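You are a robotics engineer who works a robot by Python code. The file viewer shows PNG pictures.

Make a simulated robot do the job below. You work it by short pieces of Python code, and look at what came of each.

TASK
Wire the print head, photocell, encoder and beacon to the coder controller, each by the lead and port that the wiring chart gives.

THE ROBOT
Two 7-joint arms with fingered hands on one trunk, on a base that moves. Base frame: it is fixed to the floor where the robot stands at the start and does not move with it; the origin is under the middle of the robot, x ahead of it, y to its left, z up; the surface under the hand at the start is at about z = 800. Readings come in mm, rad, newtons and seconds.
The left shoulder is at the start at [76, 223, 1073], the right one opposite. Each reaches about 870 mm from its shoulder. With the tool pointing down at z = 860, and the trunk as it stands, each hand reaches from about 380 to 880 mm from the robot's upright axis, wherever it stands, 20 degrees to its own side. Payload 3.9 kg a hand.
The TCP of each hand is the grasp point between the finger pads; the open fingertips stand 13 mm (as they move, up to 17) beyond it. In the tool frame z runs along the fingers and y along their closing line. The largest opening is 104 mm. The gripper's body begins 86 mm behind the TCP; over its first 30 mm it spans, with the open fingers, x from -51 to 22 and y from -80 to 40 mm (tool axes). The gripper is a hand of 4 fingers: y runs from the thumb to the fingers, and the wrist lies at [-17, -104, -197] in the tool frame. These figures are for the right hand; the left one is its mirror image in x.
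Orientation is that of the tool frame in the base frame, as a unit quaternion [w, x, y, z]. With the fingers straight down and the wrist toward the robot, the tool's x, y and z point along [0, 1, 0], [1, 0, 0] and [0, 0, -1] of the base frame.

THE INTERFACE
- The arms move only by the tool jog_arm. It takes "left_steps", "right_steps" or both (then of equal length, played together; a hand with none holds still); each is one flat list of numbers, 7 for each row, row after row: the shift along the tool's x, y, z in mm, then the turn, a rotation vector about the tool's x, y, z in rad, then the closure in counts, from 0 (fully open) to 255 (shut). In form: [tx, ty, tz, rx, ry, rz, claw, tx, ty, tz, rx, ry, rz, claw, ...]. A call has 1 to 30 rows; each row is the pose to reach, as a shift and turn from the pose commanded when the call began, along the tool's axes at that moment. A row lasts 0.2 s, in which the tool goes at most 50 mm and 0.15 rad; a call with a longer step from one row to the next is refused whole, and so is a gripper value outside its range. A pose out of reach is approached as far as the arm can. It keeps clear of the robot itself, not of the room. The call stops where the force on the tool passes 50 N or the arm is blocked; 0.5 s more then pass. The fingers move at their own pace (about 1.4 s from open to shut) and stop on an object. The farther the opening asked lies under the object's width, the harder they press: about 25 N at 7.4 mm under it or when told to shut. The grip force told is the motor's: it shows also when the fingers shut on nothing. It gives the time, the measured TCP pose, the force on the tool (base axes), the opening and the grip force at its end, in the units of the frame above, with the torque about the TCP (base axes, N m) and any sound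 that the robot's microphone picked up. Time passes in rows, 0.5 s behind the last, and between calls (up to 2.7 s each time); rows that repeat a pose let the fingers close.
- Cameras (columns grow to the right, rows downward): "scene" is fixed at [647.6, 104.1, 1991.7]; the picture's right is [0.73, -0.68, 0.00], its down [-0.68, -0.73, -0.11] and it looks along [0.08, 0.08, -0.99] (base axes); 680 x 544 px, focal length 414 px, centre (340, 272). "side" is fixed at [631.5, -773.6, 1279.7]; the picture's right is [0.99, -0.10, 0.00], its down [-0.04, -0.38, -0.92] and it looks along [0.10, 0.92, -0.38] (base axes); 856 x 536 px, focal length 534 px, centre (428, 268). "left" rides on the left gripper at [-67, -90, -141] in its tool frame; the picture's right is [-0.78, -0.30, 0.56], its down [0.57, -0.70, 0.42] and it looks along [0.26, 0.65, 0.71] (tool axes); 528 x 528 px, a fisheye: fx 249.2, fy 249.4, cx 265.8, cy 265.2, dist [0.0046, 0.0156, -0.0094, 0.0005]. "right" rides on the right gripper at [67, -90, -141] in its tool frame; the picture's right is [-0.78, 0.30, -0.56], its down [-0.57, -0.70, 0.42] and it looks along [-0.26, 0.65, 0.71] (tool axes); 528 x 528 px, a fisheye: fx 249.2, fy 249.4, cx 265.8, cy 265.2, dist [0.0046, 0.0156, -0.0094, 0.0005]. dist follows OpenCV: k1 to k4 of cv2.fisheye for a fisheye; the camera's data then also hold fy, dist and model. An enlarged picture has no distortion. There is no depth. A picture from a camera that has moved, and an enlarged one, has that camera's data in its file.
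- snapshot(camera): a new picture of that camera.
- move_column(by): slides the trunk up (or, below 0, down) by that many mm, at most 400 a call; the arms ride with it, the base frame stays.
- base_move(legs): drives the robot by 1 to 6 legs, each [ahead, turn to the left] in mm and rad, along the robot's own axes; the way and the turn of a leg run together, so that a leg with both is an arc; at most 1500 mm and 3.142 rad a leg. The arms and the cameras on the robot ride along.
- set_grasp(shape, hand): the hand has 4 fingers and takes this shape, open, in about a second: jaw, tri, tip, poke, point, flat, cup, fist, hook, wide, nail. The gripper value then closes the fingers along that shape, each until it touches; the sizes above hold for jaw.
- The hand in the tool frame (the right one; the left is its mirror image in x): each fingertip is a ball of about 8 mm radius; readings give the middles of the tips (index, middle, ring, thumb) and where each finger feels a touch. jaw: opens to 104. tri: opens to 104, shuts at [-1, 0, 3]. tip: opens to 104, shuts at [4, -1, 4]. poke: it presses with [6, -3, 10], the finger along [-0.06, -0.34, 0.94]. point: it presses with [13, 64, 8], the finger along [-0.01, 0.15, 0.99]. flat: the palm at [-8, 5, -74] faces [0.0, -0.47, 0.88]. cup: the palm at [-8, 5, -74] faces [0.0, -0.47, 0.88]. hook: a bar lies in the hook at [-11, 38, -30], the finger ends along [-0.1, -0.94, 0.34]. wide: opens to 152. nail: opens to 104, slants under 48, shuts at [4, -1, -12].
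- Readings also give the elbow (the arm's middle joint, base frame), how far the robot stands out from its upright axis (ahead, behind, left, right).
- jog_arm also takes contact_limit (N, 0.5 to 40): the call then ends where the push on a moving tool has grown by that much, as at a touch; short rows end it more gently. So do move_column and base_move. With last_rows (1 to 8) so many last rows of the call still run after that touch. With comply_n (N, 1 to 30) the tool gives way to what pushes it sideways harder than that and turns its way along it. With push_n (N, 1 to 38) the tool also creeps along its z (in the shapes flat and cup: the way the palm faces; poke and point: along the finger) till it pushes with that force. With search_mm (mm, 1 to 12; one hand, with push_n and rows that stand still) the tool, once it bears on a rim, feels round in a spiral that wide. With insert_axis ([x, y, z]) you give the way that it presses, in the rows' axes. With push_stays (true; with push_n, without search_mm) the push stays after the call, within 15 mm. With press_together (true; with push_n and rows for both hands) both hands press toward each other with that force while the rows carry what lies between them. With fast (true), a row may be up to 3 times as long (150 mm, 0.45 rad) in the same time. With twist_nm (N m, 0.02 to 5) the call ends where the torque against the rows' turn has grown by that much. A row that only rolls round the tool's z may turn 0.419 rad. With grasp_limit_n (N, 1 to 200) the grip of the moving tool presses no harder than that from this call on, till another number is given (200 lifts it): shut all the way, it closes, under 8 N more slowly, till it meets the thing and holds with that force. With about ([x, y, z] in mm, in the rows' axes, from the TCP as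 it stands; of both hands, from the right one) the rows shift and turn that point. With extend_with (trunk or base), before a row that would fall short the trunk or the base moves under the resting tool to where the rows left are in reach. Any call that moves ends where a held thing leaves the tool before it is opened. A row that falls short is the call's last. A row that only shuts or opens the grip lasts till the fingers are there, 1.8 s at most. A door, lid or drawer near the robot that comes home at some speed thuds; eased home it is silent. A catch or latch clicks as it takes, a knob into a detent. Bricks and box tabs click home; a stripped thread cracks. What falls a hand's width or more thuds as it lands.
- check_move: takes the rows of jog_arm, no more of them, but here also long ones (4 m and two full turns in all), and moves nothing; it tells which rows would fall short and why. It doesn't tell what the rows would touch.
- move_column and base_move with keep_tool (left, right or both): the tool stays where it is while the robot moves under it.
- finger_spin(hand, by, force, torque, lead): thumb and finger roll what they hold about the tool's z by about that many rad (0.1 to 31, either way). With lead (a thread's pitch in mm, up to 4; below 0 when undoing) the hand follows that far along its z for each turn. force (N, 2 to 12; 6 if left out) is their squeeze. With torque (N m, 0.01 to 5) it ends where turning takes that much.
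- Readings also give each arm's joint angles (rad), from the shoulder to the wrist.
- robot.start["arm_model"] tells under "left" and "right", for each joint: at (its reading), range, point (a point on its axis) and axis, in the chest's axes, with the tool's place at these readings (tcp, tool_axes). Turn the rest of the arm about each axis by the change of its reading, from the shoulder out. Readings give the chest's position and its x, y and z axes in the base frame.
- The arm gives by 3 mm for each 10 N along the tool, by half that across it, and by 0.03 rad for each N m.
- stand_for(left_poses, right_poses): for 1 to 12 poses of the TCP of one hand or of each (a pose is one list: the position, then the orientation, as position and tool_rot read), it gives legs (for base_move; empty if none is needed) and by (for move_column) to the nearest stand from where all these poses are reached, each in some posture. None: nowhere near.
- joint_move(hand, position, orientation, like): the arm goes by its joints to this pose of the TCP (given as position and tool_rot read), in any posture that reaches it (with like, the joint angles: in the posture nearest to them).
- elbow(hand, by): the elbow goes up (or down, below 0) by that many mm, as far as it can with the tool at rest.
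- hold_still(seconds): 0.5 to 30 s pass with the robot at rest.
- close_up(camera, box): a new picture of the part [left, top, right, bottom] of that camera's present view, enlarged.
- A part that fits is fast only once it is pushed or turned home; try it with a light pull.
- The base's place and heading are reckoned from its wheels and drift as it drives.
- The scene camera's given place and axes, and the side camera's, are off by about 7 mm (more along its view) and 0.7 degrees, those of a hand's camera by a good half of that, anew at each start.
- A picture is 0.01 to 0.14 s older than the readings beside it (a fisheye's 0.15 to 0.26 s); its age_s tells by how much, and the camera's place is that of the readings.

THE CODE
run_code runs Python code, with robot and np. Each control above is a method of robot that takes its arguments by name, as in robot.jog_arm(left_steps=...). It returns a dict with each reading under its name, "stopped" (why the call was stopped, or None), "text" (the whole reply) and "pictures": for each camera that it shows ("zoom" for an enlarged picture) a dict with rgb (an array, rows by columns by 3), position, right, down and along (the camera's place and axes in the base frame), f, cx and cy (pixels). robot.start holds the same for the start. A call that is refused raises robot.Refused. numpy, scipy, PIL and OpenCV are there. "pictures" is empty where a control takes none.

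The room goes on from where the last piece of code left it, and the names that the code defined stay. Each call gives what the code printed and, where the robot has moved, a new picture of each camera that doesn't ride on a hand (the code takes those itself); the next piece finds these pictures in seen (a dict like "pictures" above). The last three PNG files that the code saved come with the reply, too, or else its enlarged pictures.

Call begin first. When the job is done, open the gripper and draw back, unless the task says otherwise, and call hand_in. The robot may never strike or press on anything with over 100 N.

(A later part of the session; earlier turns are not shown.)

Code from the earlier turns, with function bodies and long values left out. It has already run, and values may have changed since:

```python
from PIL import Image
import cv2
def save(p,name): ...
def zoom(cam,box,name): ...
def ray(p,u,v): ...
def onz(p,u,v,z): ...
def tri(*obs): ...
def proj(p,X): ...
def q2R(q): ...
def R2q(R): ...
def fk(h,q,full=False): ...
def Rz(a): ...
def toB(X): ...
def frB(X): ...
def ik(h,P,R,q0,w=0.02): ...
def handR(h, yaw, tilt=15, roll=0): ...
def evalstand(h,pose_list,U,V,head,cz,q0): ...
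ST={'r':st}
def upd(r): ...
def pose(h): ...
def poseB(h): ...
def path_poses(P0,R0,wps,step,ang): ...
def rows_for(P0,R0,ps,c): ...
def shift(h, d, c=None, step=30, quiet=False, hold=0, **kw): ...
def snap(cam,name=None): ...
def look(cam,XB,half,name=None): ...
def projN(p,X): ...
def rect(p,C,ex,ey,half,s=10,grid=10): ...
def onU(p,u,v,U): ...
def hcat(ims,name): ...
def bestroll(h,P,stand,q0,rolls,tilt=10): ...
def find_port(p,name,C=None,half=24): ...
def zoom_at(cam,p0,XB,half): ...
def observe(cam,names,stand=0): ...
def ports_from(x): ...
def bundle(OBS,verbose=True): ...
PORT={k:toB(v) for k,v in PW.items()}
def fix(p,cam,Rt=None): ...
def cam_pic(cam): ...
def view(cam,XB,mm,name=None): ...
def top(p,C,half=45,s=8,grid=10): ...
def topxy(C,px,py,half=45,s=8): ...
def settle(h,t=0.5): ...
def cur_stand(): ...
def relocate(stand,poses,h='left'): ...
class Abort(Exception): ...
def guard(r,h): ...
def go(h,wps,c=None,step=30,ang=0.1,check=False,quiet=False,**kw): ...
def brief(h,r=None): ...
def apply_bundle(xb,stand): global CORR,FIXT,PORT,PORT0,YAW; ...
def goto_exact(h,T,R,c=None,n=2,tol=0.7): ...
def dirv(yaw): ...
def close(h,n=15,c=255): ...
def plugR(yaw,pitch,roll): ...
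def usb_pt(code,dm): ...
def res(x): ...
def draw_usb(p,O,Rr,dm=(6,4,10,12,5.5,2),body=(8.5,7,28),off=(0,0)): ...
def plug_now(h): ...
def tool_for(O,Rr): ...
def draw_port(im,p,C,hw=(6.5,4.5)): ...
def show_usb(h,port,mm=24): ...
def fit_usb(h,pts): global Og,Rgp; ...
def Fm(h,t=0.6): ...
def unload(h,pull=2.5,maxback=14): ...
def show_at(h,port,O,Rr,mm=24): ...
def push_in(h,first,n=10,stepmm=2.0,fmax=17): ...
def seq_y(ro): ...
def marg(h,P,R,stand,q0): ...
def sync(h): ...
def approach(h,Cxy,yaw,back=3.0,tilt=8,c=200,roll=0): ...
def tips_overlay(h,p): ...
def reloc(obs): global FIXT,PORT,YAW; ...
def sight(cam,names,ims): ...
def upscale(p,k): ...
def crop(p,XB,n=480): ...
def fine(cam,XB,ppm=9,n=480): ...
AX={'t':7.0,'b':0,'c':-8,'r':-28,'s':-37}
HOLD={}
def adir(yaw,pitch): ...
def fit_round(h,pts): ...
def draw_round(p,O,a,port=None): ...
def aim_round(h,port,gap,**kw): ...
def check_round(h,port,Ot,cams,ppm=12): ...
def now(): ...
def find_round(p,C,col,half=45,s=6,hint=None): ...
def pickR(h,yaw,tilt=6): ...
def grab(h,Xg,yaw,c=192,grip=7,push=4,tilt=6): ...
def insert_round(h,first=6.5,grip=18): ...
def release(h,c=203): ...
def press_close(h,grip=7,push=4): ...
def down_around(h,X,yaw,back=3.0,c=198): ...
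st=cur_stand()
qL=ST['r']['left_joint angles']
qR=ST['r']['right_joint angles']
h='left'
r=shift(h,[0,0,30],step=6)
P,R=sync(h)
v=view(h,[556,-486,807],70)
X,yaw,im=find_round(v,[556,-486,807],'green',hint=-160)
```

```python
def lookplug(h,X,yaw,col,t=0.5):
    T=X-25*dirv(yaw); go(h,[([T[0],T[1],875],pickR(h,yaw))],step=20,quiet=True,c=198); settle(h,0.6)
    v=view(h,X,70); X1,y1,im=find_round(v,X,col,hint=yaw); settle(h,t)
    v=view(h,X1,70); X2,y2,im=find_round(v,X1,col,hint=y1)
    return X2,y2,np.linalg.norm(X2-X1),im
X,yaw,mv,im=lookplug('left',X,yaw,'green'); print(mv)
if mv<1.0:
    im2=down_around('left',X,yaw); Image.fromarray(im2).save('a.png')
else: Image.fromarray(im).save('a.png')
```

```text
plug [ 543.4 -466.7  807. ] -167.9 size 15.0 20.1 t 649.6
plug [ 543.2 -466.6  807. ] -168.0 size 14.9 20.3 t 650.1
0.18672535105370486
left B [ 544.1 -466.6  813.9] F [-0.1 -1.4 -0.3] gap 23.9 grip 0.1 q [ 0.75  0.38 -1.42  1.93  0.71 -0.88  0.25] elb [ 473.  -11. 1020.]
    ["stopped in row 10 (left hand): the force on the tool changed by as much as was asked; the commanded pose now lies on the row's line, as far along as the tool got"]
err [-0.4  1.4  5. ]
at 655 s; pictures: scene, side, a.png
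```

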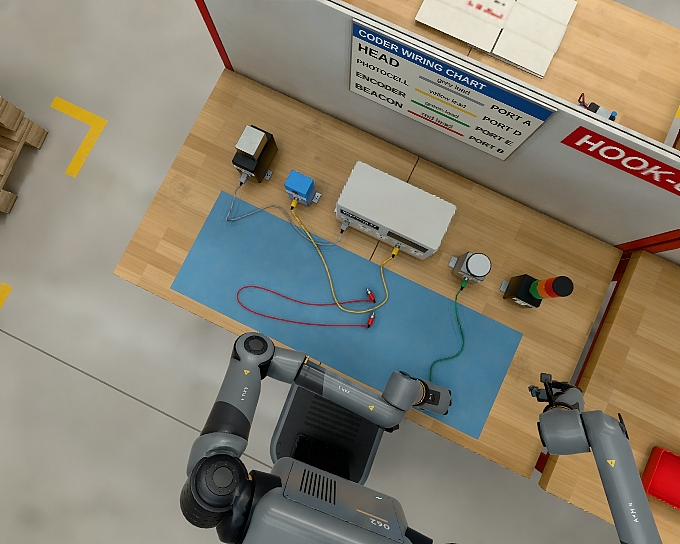

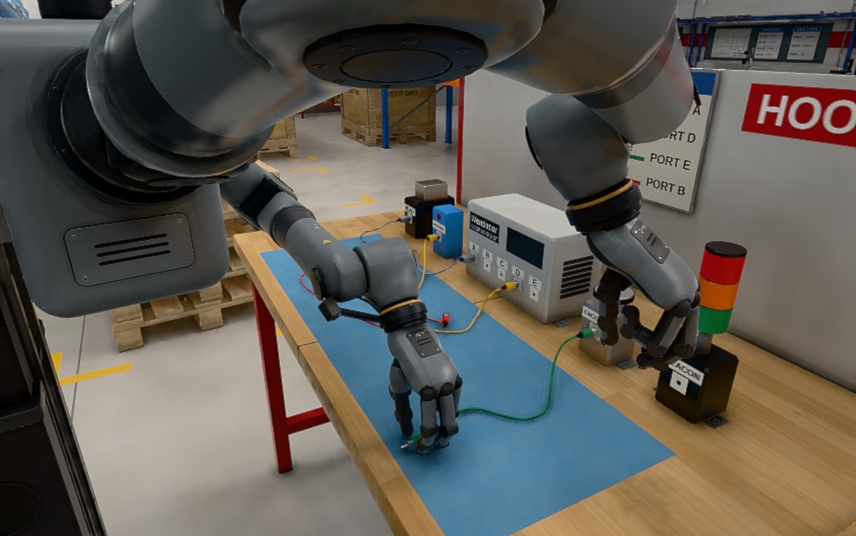

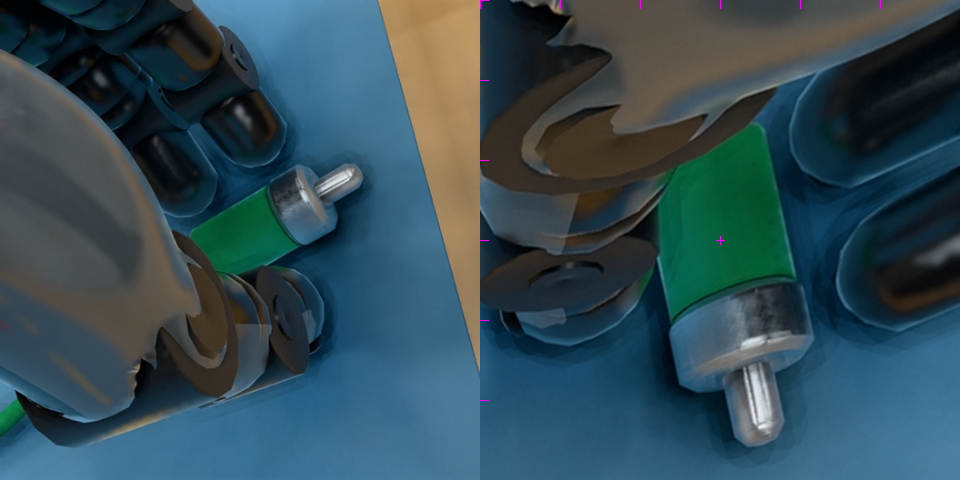

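```python
h='left'; press_close(h)
r=shift(h,[0,0,12],step=3); guard(r,h); assert r['left_finger_gap']>7
wps=[([560,-410,825],pickR(h,-190)),([590,-350,825],pickR(h,-220)),([620,-305,825],pickR(h,-248))]
assert go(h,wps,check=True)
go(h,wps,step=10,ang=0.07)
s=view('scene',[680,-350,807],230); Image.fromarray(top(s,[690,-340,804],200,1.8)).save('b.png')
s=view('side',[680,-350,807],200); save(s,'c.png')
```

```text
left B [ 544.3 -466.8  814.1] F [-0.6  1.4  4.7] gap 21.6 grip 0.1 q [ 0.75  0.37 -1.42  1.93  0.71 -0.89  0.25] elb [ 470.  -10. 1019.]
    ['left_touch: [-, -, -, [2.7, -23.4, 13.3]]']
left B [ 544.1 -466.9  813.5] F [ 0.2 -0.7  3.2] gap 10.0 grip 6.6 q [ 0.74  0.38 -1.42  1.93  0.7  -0.88  0.25] elb [ 471.  -10. 1019.]
    ['left_touch: [[-7.8, 7.9, 4.5], [12.5, 8.1, 7.2], -, [-0.1, -6.5, 4.0]]']
[[-7.8, 13.7, 4.0], [11.1, 12.4, 4.0], [30.4, -6.3, -64.3], [0.2, -11.7, 2.8]] 658.9
left B [ 544.  -468.3  824.1] F [-0.3  0.3 -0.5] gap 9.8 grip 6.9 q [ 0.76  0.38 -1.41  1.95  0.72 -0.9   0.26] elb [ 473.   -9. 1024.]
    ['left_touch: [[-7.7, 8.0, 4.9], [11.5, 7.8, 4.7], -, [-0.1, -5.8, 3.9]]']
every row is in reach
left B [ 619.6 -304.4  824.7] F [ 0.3  1.4 -0.6] gap 8.0 grip 7.0 q [ 1.12  0.41 -1.31  1.47  1.87 -1.55 -1.61] elb [ 538.  -23. 1116.]
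    ['left_touch: [[-7.7, 7.5, 5.3], [11.1, 7.2, 5.5], -, [-0.6, -5.8, 4.9]]']
at 665 s; pictures: scene, side, b.png, c.png
```

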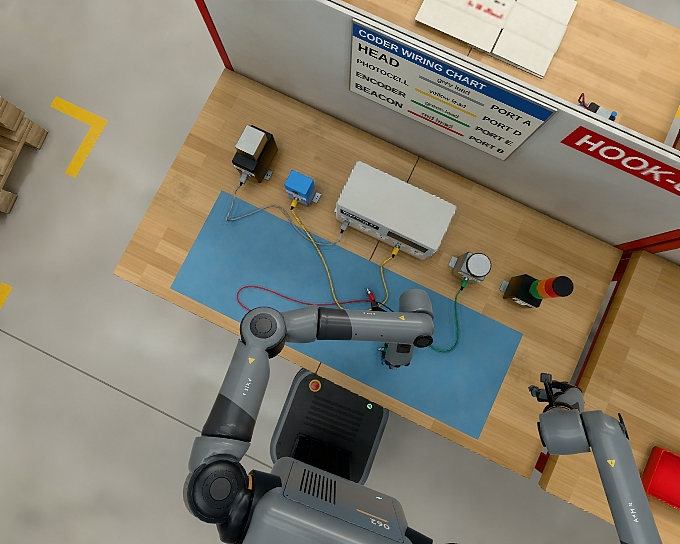

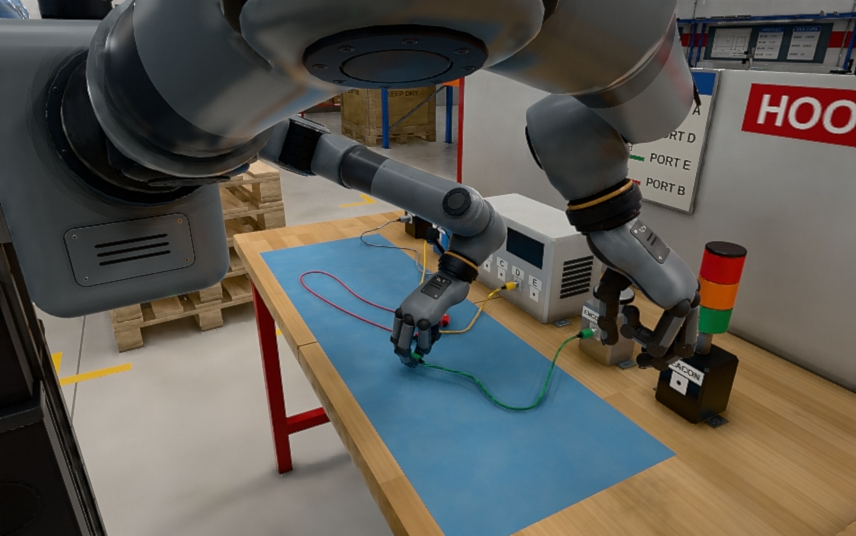

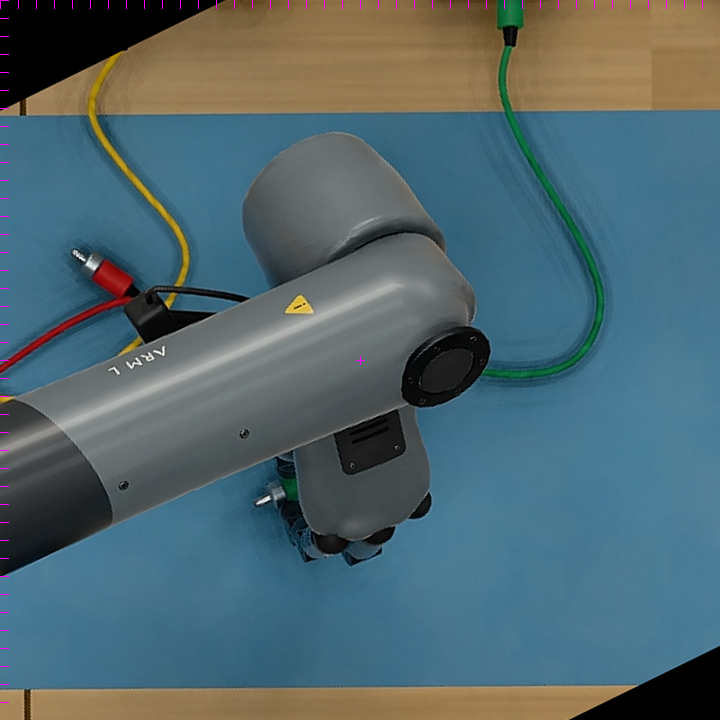

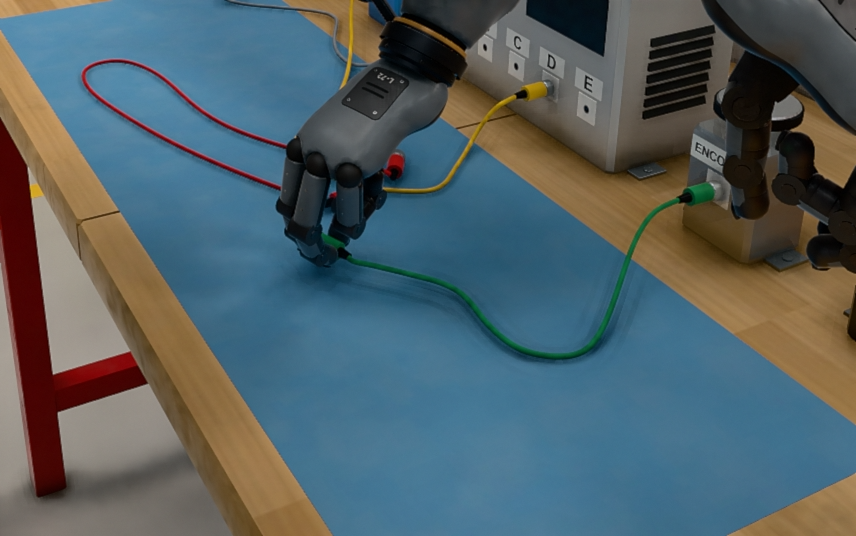

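```python
h='left'
r=shift(h,[0,0,-12],step=2,contact_limit=1.5); guard(r,h)
r=shift(h,[0,0,1],c=198,hold=5); guard(r,h)
settle(h,1.0)
r=shift(h,[0,0,28],step=5); guard(r,h)
P,R=poseB(h); go(h,[([P[0],P[1],880],R)],step=12,quiet=True); settle(h,0.6)
X=np.array([620,-302,807.]); yaw=112
for i in range(2):
    v=view(h,X,80); X,yaw,im=find_round(v,X,'green',hint=yaw); settle(h,0.7)
Image.fromarray(im).save('a.png')
```

```text
left B [ 619.2 -305.4  814.1] F [-0.7 -0.5  0.6] gap 8.0 grip 6.8 q [ 1.1   0.39 -1.32  1.45  1.86 -1.55 -1.63] elb [ 540.  -26. 1108.]
    ["stopped in row 6 (left hand): the force on the tool changed by as much as was asked; the commanded pose now lies on the row's line, as far along as the tool got", 'left_touch: [[-7.9, 7.8, 4.9], [11.1, 6.8, 6.5], -, [-0.4, -6.2, 5.1]]']
left B [ 618.7 -305.9  815. ] F [-0.6 -0.7  0.3] gap 23.6 grip 0.1 q [ 1.1   0.39 -1.32  1.45  1.86 -1.55 -1.63] elb [ 540.  -26. 1108.]
left B [ 619.3 -304.4  842.7] F [-0.5  0.2  0.7] gap 23.7 grip 0.0 q [ 1.13  0.42 -1.28  1.51  1.89 -1.58 -1.58] elb [ 543.  -18. 1116.]
plug [ 621.3 -302.2  807. ] 115.6 size 20.4 14.9 t 672.9
plug [ 621.3 -302.3  807. ] 116.0 size 20.4 15.0 t 673.6
at 674 s; pictures: scene, side, a.png
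```

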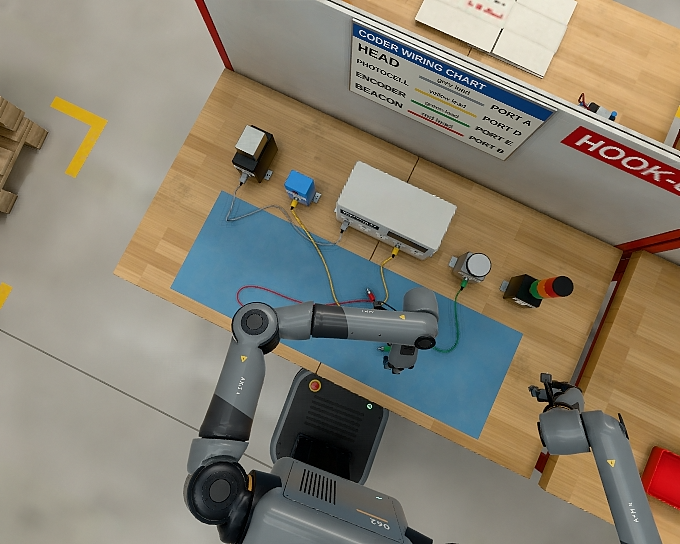

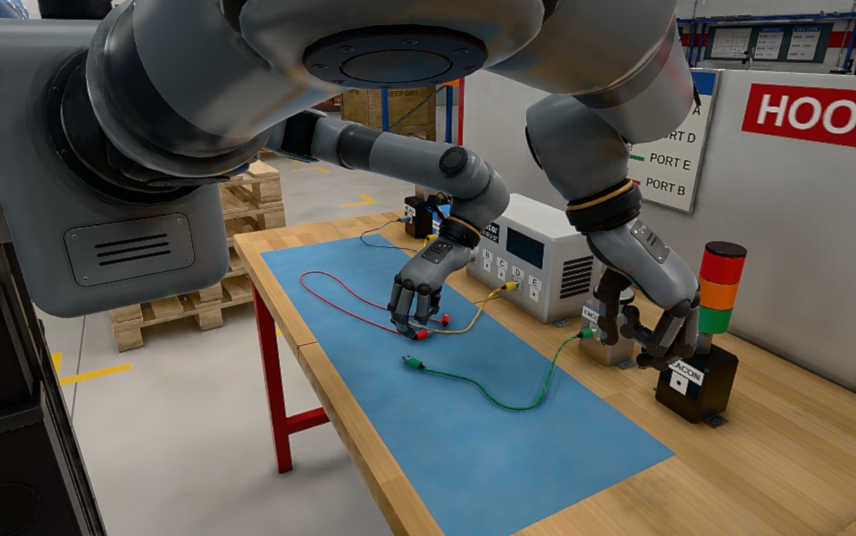

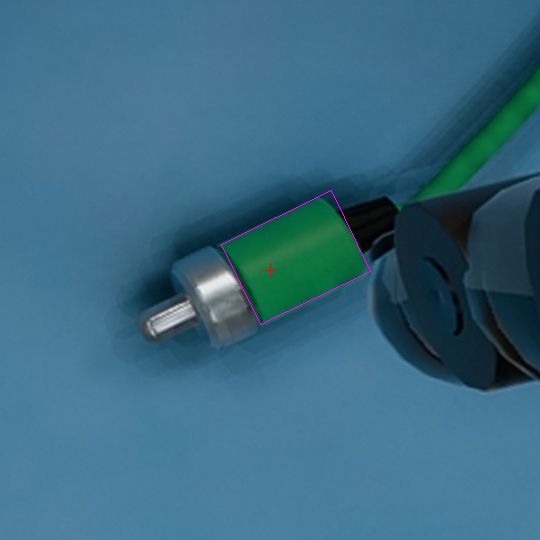

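```python
wl=[([640,-200,950],pickR('left',-210)),([700,0,960],handR('left',-148,0,20))]
assert go('left',wl,check=True); go('left',wl,step=30)
T=X-25*dirv(yaw)
wr=[([660,-480,950],pickR('right',70)),([T[0],T[1],900],pickR('right',yaw))]
assert go('right',wr,check=True); go('right',wr,step=30,c=198)
X,yaw,mv,im=lookplug('right',X,yaw,'green'); print(mv)
if mv<1.0:
    im2=down_around('right',X,yaw); Image.fromarray(im2).save('a.png')
else: Image.fromarray(im).save('a.png')
```

```text
every row is in reach
left B [700.1   0.1 960.6] F [ 0.8  0.1 -0.3] gap 23.7 grip 0.0 q [ 0.53  1.64 -0.73  1.94  2.53 -0.67 -1.21] elb [ 309.  205. 1237.]
every row is in reach
right B [ 633.  -324.8  900.7] F [-0.3  0.4  0.4] gap 22.9 grip 0.0 q [ 1.42  1.19 -1.67  2.31 -2.49  0.88 -1.63] elb [ 551. -704. 1262.]
plug [ 620.9 -301.5  807. ] 114.0 size 20.6 15.1 t 685.2
plug [ 621.1 -301.6  807. ] 113.6 size 20.5 15.1 t 685.7
0.15467854559797434
right B [ 621.5 -304.6  813.5] F [0.2 0.2 0.5] gap 23.0 grip 0.1 q [ 1.25  0.96 -1.71  2.18 -2.74  0.97 -1.47] elb [ 576. -668. 1193.]
    ["stopped in row 8 (right hand): the force on the tool changed by as much as was asked; the commanded pose now lies on the row's line, as far along as the tool got", 'right_touch: [-, -, -, [-2.4, -23.1, 13.6]]']
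err [-0.4  0.1  7.2]
at 691 s; pictures: scene, side, a.png
```

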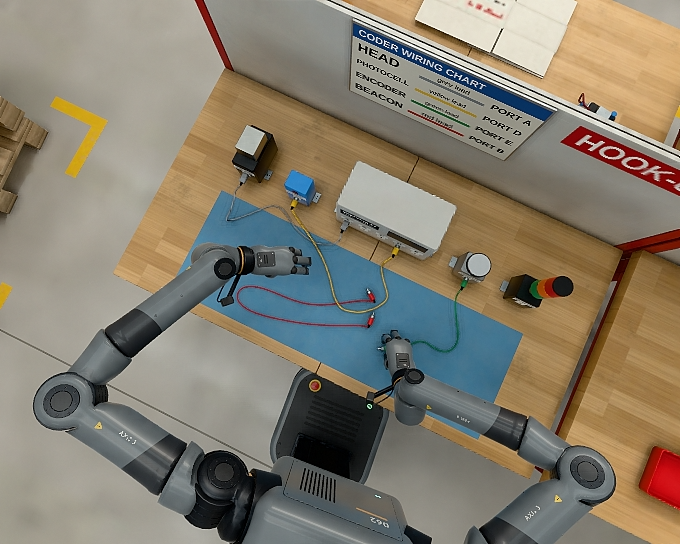

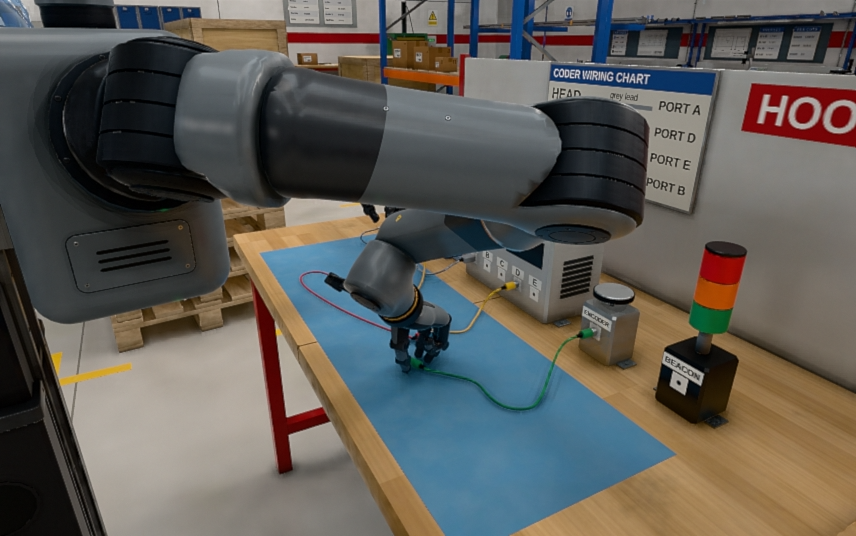

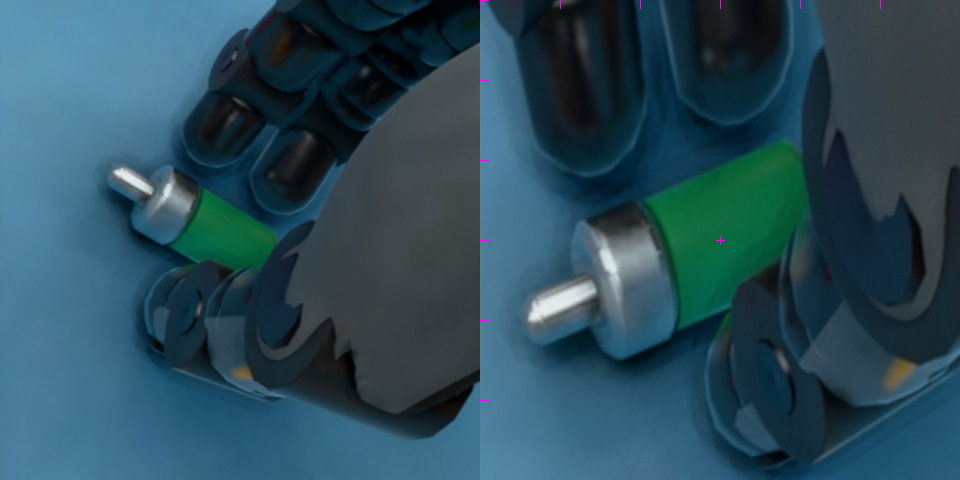

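```python
h='right'; press_close(h)
r=shift(h,[0,0,20],step=4); guard(r,h); assert r['right_finger_gap']>7
print(PORT['E'],YAW)
Vp=PORT['E'][1]
wps=[([660,-290,850],handR(h,80,6,0)),([730,-275,862],handR(h,40,6,20)),([800,Vp-4,865],handR(h,0,6,50)),([845,Vp-4,860],handR(h,0,6,55))]
assert go(h,wps,check=True); go(h,wps,step=12,ang=0.07)
wl=[([785,Vp+210,920],handR('left',-148,0,20))]
assert go('left',wl,check=True); go('left',wl,step=20)
settle(h,0.6); P,R=sync(h)
vs=[fine(c,P+[14,3,-4]) for c in ['right','left','scene']]
for p,nm in zip(vs,'abc'): save(p,nm+'.png')
```

```text
right B [ 621.5 -304.7  813.3] F [-0.3 -1.   1.7] gap 23.4 grip 0.1 q [ 1.25  0.96 -1.7   2.18 -2.74  0.98 -1.47] elb [ 575. -667. 1192.]
    ['right_touch: [-, -, -, [0.1, -23.5, 12.5]]']
right B [ 621.6 -304.4  813.1] F [-0.2  0.5  4. ] gap 7.8 grip 7.1 q [ 1.25  0.96 -1.7   2.18 -2.75  0.98 -1.46] elb [ 575. -666. 1189.]
    ['right_touch: [[6.9, 5.1, 5.7], [-11.0, 4.7, 4.6], -, [-0.4, -8.6, 5.6]]']
[[7.8, 10.3, 3.9], [-11.0, 11.9, 3.6], [-30.3, -6.3, -61.5], [0.1, -15.0, 2.8]] 694.0
right B [ 621.2 -306.   832.7] F [-0.2 -0.8  0.2] gap 7.6 grip 7.5 q [ 1.28  1.   -1.69  2.23 -2.69  0.99 -1.48] elb [ 575. -672. 1201.]
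    ['right_touch: [[7.2, 5.1, 6.4], [-10.9, 4.9, 5.0], -, [0.2, -9.0, 4.3]]']
[ 892.45 -256.63  849.06] 0.451178887727414
every row is in reach
right B [ 846.4 -260.1  860.4] F [-0.2 -0.1 -0.4] gap 5.7 grip 6.6 q [ 0.96  0.62 -0.96  1.14 -1.82  1.2  -0.82] elb [ 577. -604. 1098.]
    ['right_touch: [[6.4, 4.5, 5.8], [-12.2, 5.9, 4.8], -, [-0.4, -8.4, 4.8]]']
every row is in reach
left B [783.3 -49.1 919. ] F [-0.7 -0.8 -1. ] gap 23.7 grip 0.2 q [ 0.78  1.3  -0.93  1.72  2.25 -0.66 -1.03] elb [ 384.  185. 1174.]
at 707 s; pictures: scene, side, a.png, b.png, c.png
```

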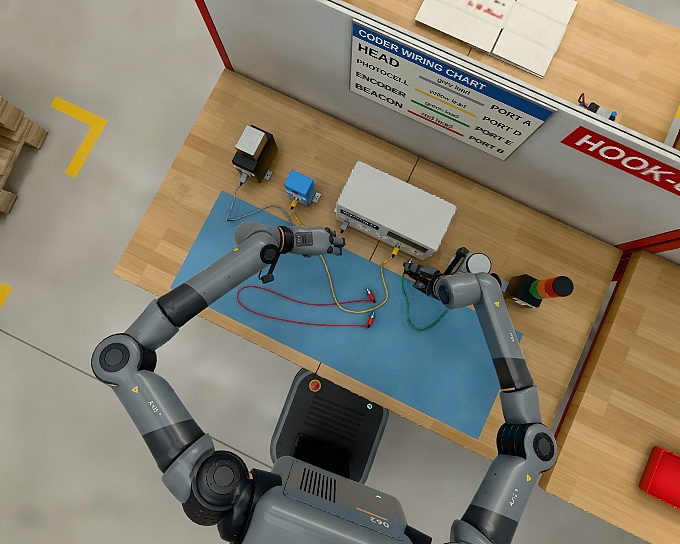

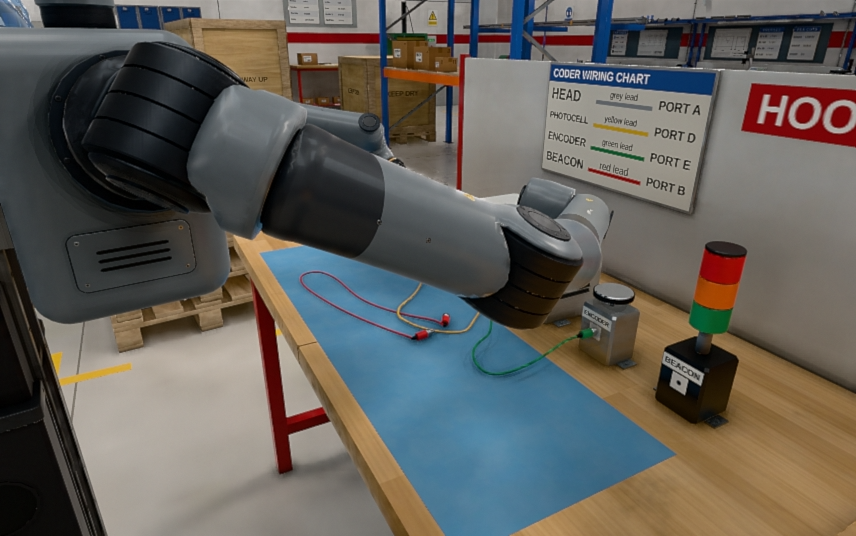

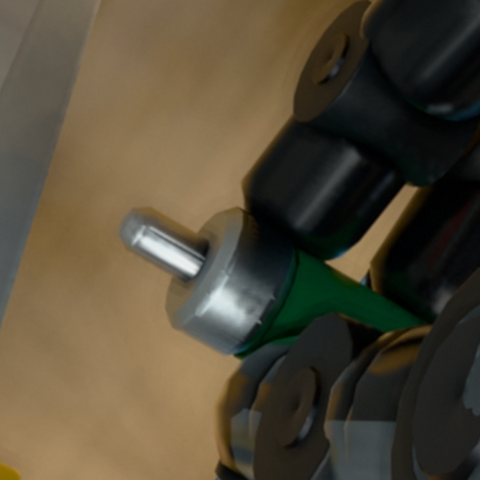

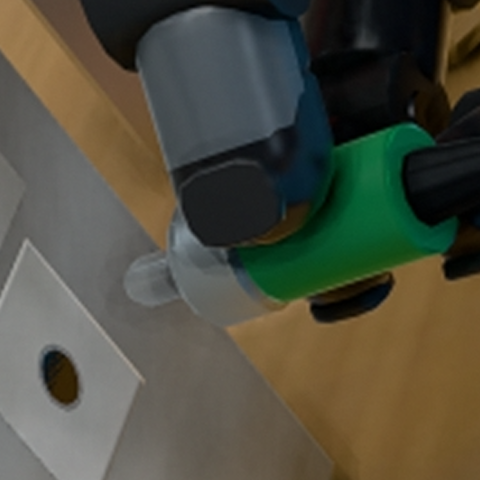

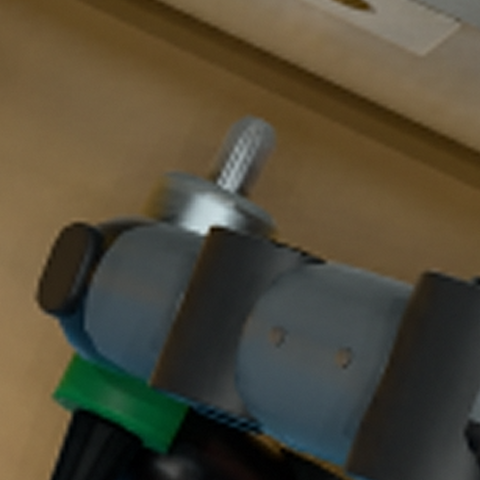

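```python
print(AX, HOLD['right'])
x=fit_round('right',[(vs[0],dict(t=(142,229),b=(195,263))),(vs[1],dict(t=(147,279),r=(418,188))),(vs[2],dict(t=(253,139),b=(229,191),x=(115,418)))])
hcat([draw_round(p,x[:3],adir(x[3],x[4]),'E') for p in vs[:2]],'a.png')
hcat([draw_round(p,x[:3],adir(x[3],x[4]),'E') for p in vs[2:]],'b.png')
```

```text
{'t': 7.0, 'b': 0, 'c': -8, 'r': -28, 's': -37} (array([16.12,  3.16,  9.18]), array([0.99, 0.02, 0.1 ]))
fit [ 864.65 -253.39  858.44   -0.91    2.81    0.1     0.4     0.09    0.01    0.09   -0.09] 3.1
in tool (array([16.69, -2.12,  8.63]), array([ 1.  , -0.04,  0.07]))
at 707 s; pictures: a.png, b.png
```

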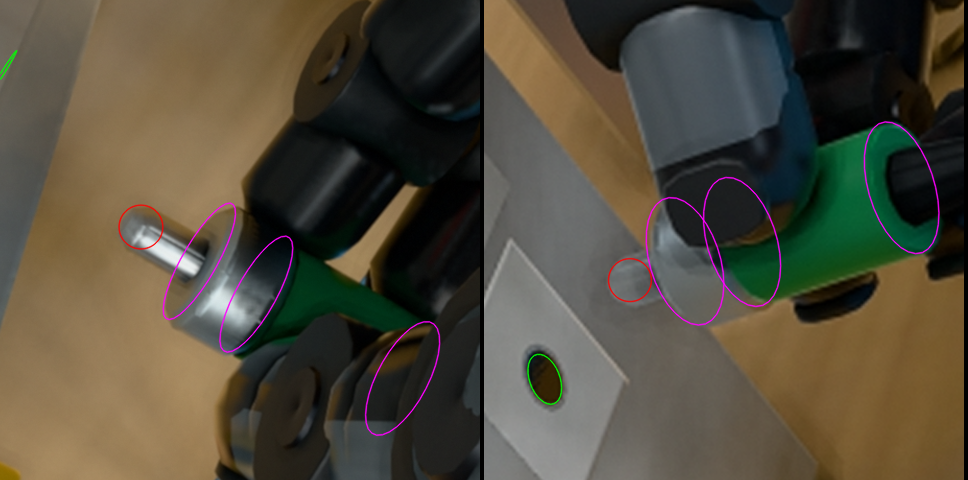

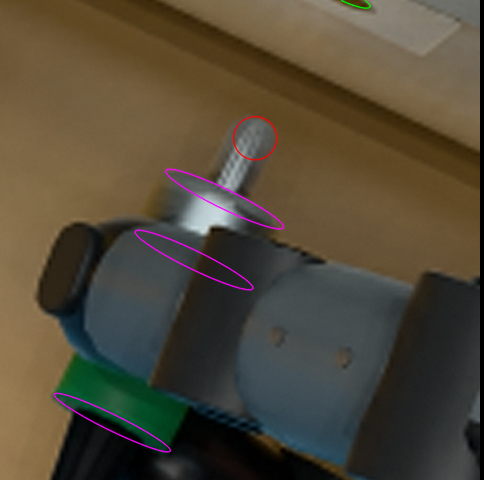

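```python
Ot,n=aim_round('right','E',3); settle('right',0.5); brief('right')
vs=check_round('right','E',Ot,['right','left','scene'])
```

```text
camera at end [ 937. -331. 1007.]
every row is in reach
right B [ 862.6 -264.5  851.2] F [ 0.5  0.2 -0.1] gap 5.7 grip 7.0 q [ 0.99  0.56 -0.95  0.98 -1.77  1.23 -0.94] elb [ 581. -585. 1100.]
    ['right_touch: [[6.9, 4.3, 6.5], [-11.9, 5.3, 5.5], -, [-0.2, -8.1, 5.7]]']
right B [ 862.4 -264.6  851. ] F [-0.5 -0.1  0.6] gap 5.7 grip 6.5 q [ 0.99  0.56 -0.95  0.98 -1.77  1.23 -0.94] elb [ 581. -585. 1100.]
    ['right_touch: [[7.2, 4.0, 6.5], [-11.8, 4.9, 5.2], -, [-0.8, -8.7, 4.6]]']
at 709 s; pictures: scene, side, a.png, b.png, c.png
```

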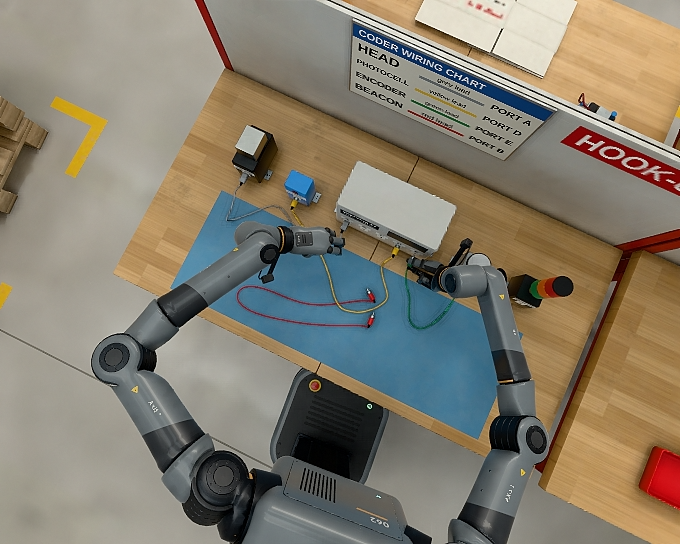

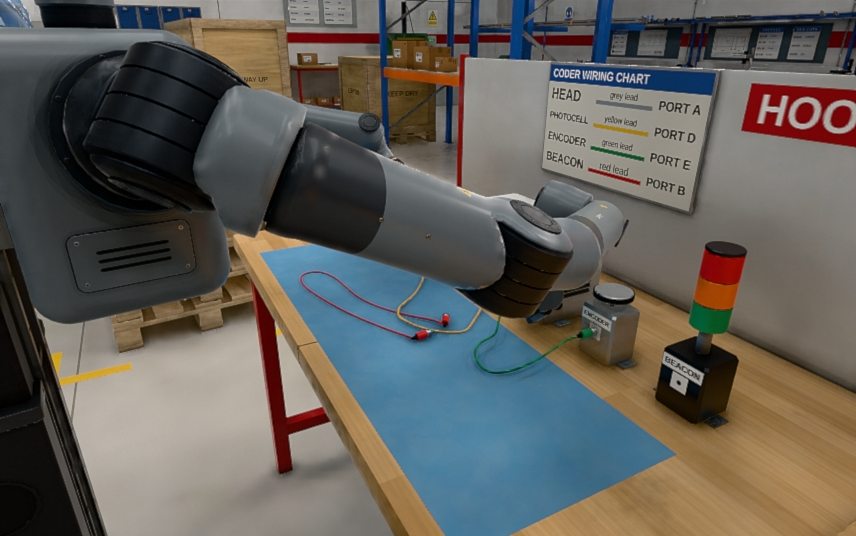

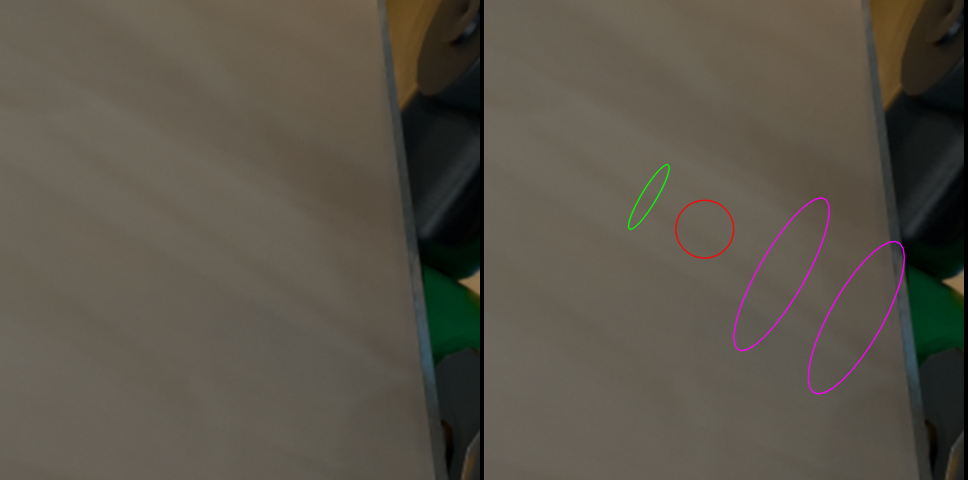

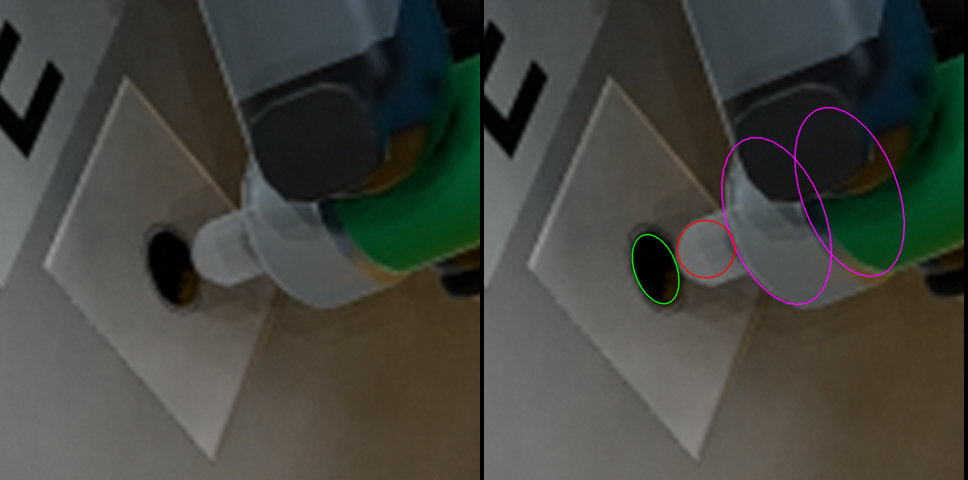

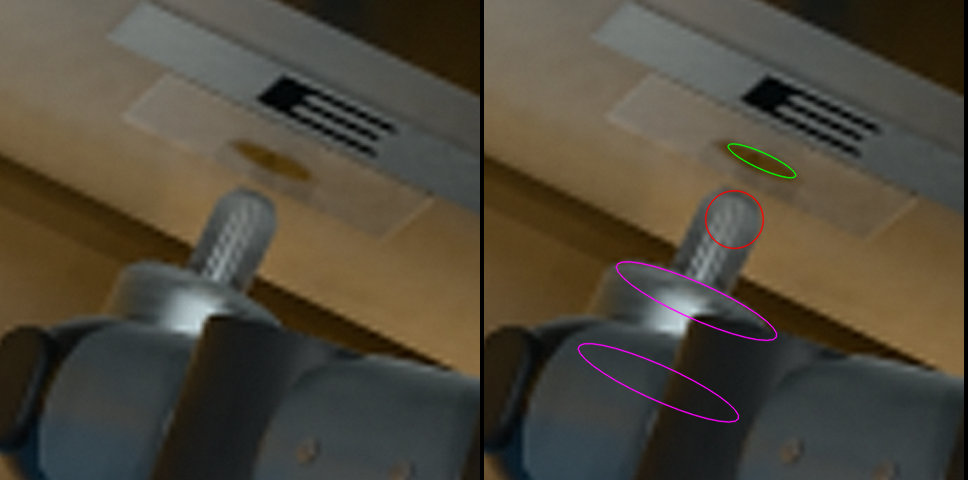

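```python
ok=insert_round('right',first=6.5); print(ok); brief('right')
vs=check_round('right','E',PORT['E'],['left','scene'])
```

```text
right B [ 867.3 -264.6  851.1] F [-2.8 -0.7 -0.4] gap 5.7 grip 7.5 q [ 1.    0.54 -0.95  0.94 -1.76  1.23 -0.97] elb [ 583. -581. 1098.]
    ['right_touch: [[6.6, 4.1, 6.0], [-12.2, 4.3, 5.3], -, [-1.2, -9.4, 5.2]]']
right B [ 867.5 -264.9  851.4] F [-2.6 -0.8 -0.6] gap 4.2 grip 18.0 q [ 1.    0.54 -0.95  0.94 -1.76  1.23 -0.97] elb [ 583. -581. 1098.]
    ['right_touch: [[6.3, 3.5, 5.5], [-13.0, 5.6, 5.3], -, [-1.5, -9.4, 5.8]]']
0 [ 868.  -263.9  853.8] [-5.3 -1.2 -0.2] 18.1 3.6 []
1 [ 870.1 -265.3  851.4] [-7.4 -0.7  0.2] 18.3 3.9 []
2 [ 870.6 -265.1  851.3] [-8.6 -3.2  1.4] 17.9 3.6 []
3 [ 871.9 -264.6  853.3] [-10.1  -1.1   0.5] 18.8 3.6 []
4 [ 874.5 -264.6  853.9] [-9.2 -3.   1.6] 18.3 3.9 ['heard: snap']
right B [ 874.  -264.   851.8] F [-9.2 -1.8  1.2] gap 3.9 grip 17.8 q [ 1.02  0.52 -0.95  0.87 -1.75  1.23 -1.01] elb [ 585. -575. 1101.]
    ['right_touch: [[6.5, 4.5, 6.2], [-10.8, 5.6, 5.4], -, [-0.4, -9.5, 6.7]]']
right B [ 874.6 -264.   851.5] F [-12.3  -3.    2.1] gap 3.9 grip 17.7 q [ 1.02  0.51 -0.95  0.86 -1.75  1.23 -1.01] elb [ 590. -573. 1098.]
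    ['right_touch: [[7.7, 3.8, 6.6], [-10.5, 5.4, 5.4], -, [0.4, -8.5, 5.9]]']
True
right B [ 874.6 -264.   851.5] F [-12.3  -3.    2.1] gap 3.9 grip 17.7 q [ 1.02  0.51 -0.95  0.86 -1.75  1.23 -1.01] elb [ 590. -573. 1098.]
    ['right_touch: [[7.7, 3.8, 6.6], [-10.5, 5.4, 5.4], -, [0.4, -8.5, 5.9]]']
at 718 s; pictures: scene, side, a.png, b.png
```

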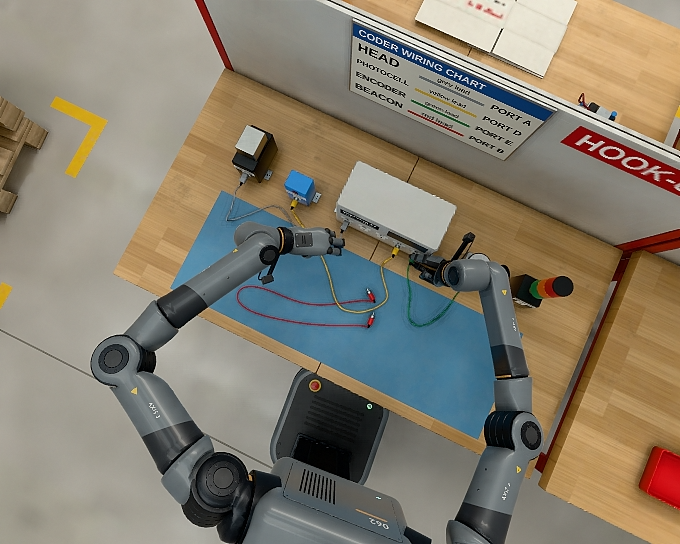

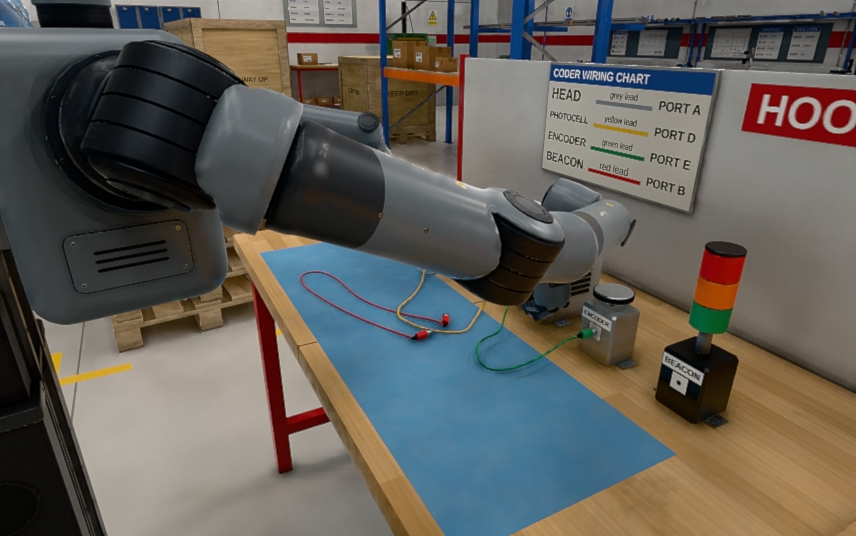

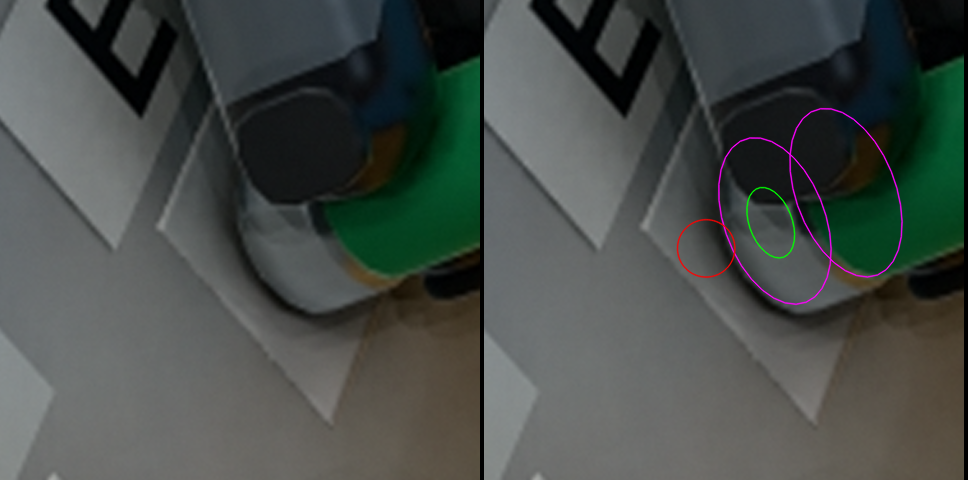

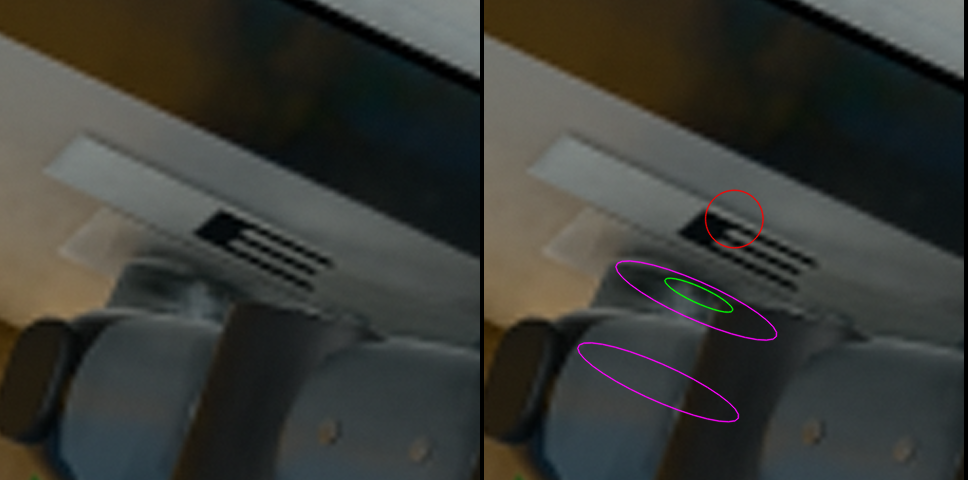

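```python
release('right')
s=view('scene',[880,-230,849],60); save(s,'a.png')
s=view('scene',[700,-150,807],260); Image.fromarray(top(s,[720,-130,804],190,2.2)).save('b.png')
```

```text
back 0 F [-12.9  -2.4   1.5] []
  back 3.0 F [-8.6 -2.1  0.3] []
  back 6.0 F [-2.3 -0.7 -0.2] []
  back 7.4 F [ 2.  -0.6  2.5] []
  back 8.1 F [ 2.5 -0.8  2.6] []
right B [ 873.8 -264.1  852.1] F [-0.2 -0.5  0.1] gap 20.3 grip 0.0 q [ 1.01  0.53 -0.95  0.89 -1.75  1.23 -0.99] elb [ 585. -575. 1098.]
right B [ 869.5 -286.9  867.4] F [ 0.5  0.4 -0.1] gap 20.2 grip 0.1 q [ 0.99  0.61 -0.94  0.99 -1.74  1.26 -0.98] elb [ 581. -601. 1107.]
right B [ 840.3 -286.8  929. ] F [-0.1  0.5 -0.2] gap 20.2 grip 0.0 q [ 0.99  0.73 -0.89  1.24 -1.73  1.36 -0.83] elb [ 576. -632. 1119.]
at 731 s; pictures: scene, side, a.png, b.png
```

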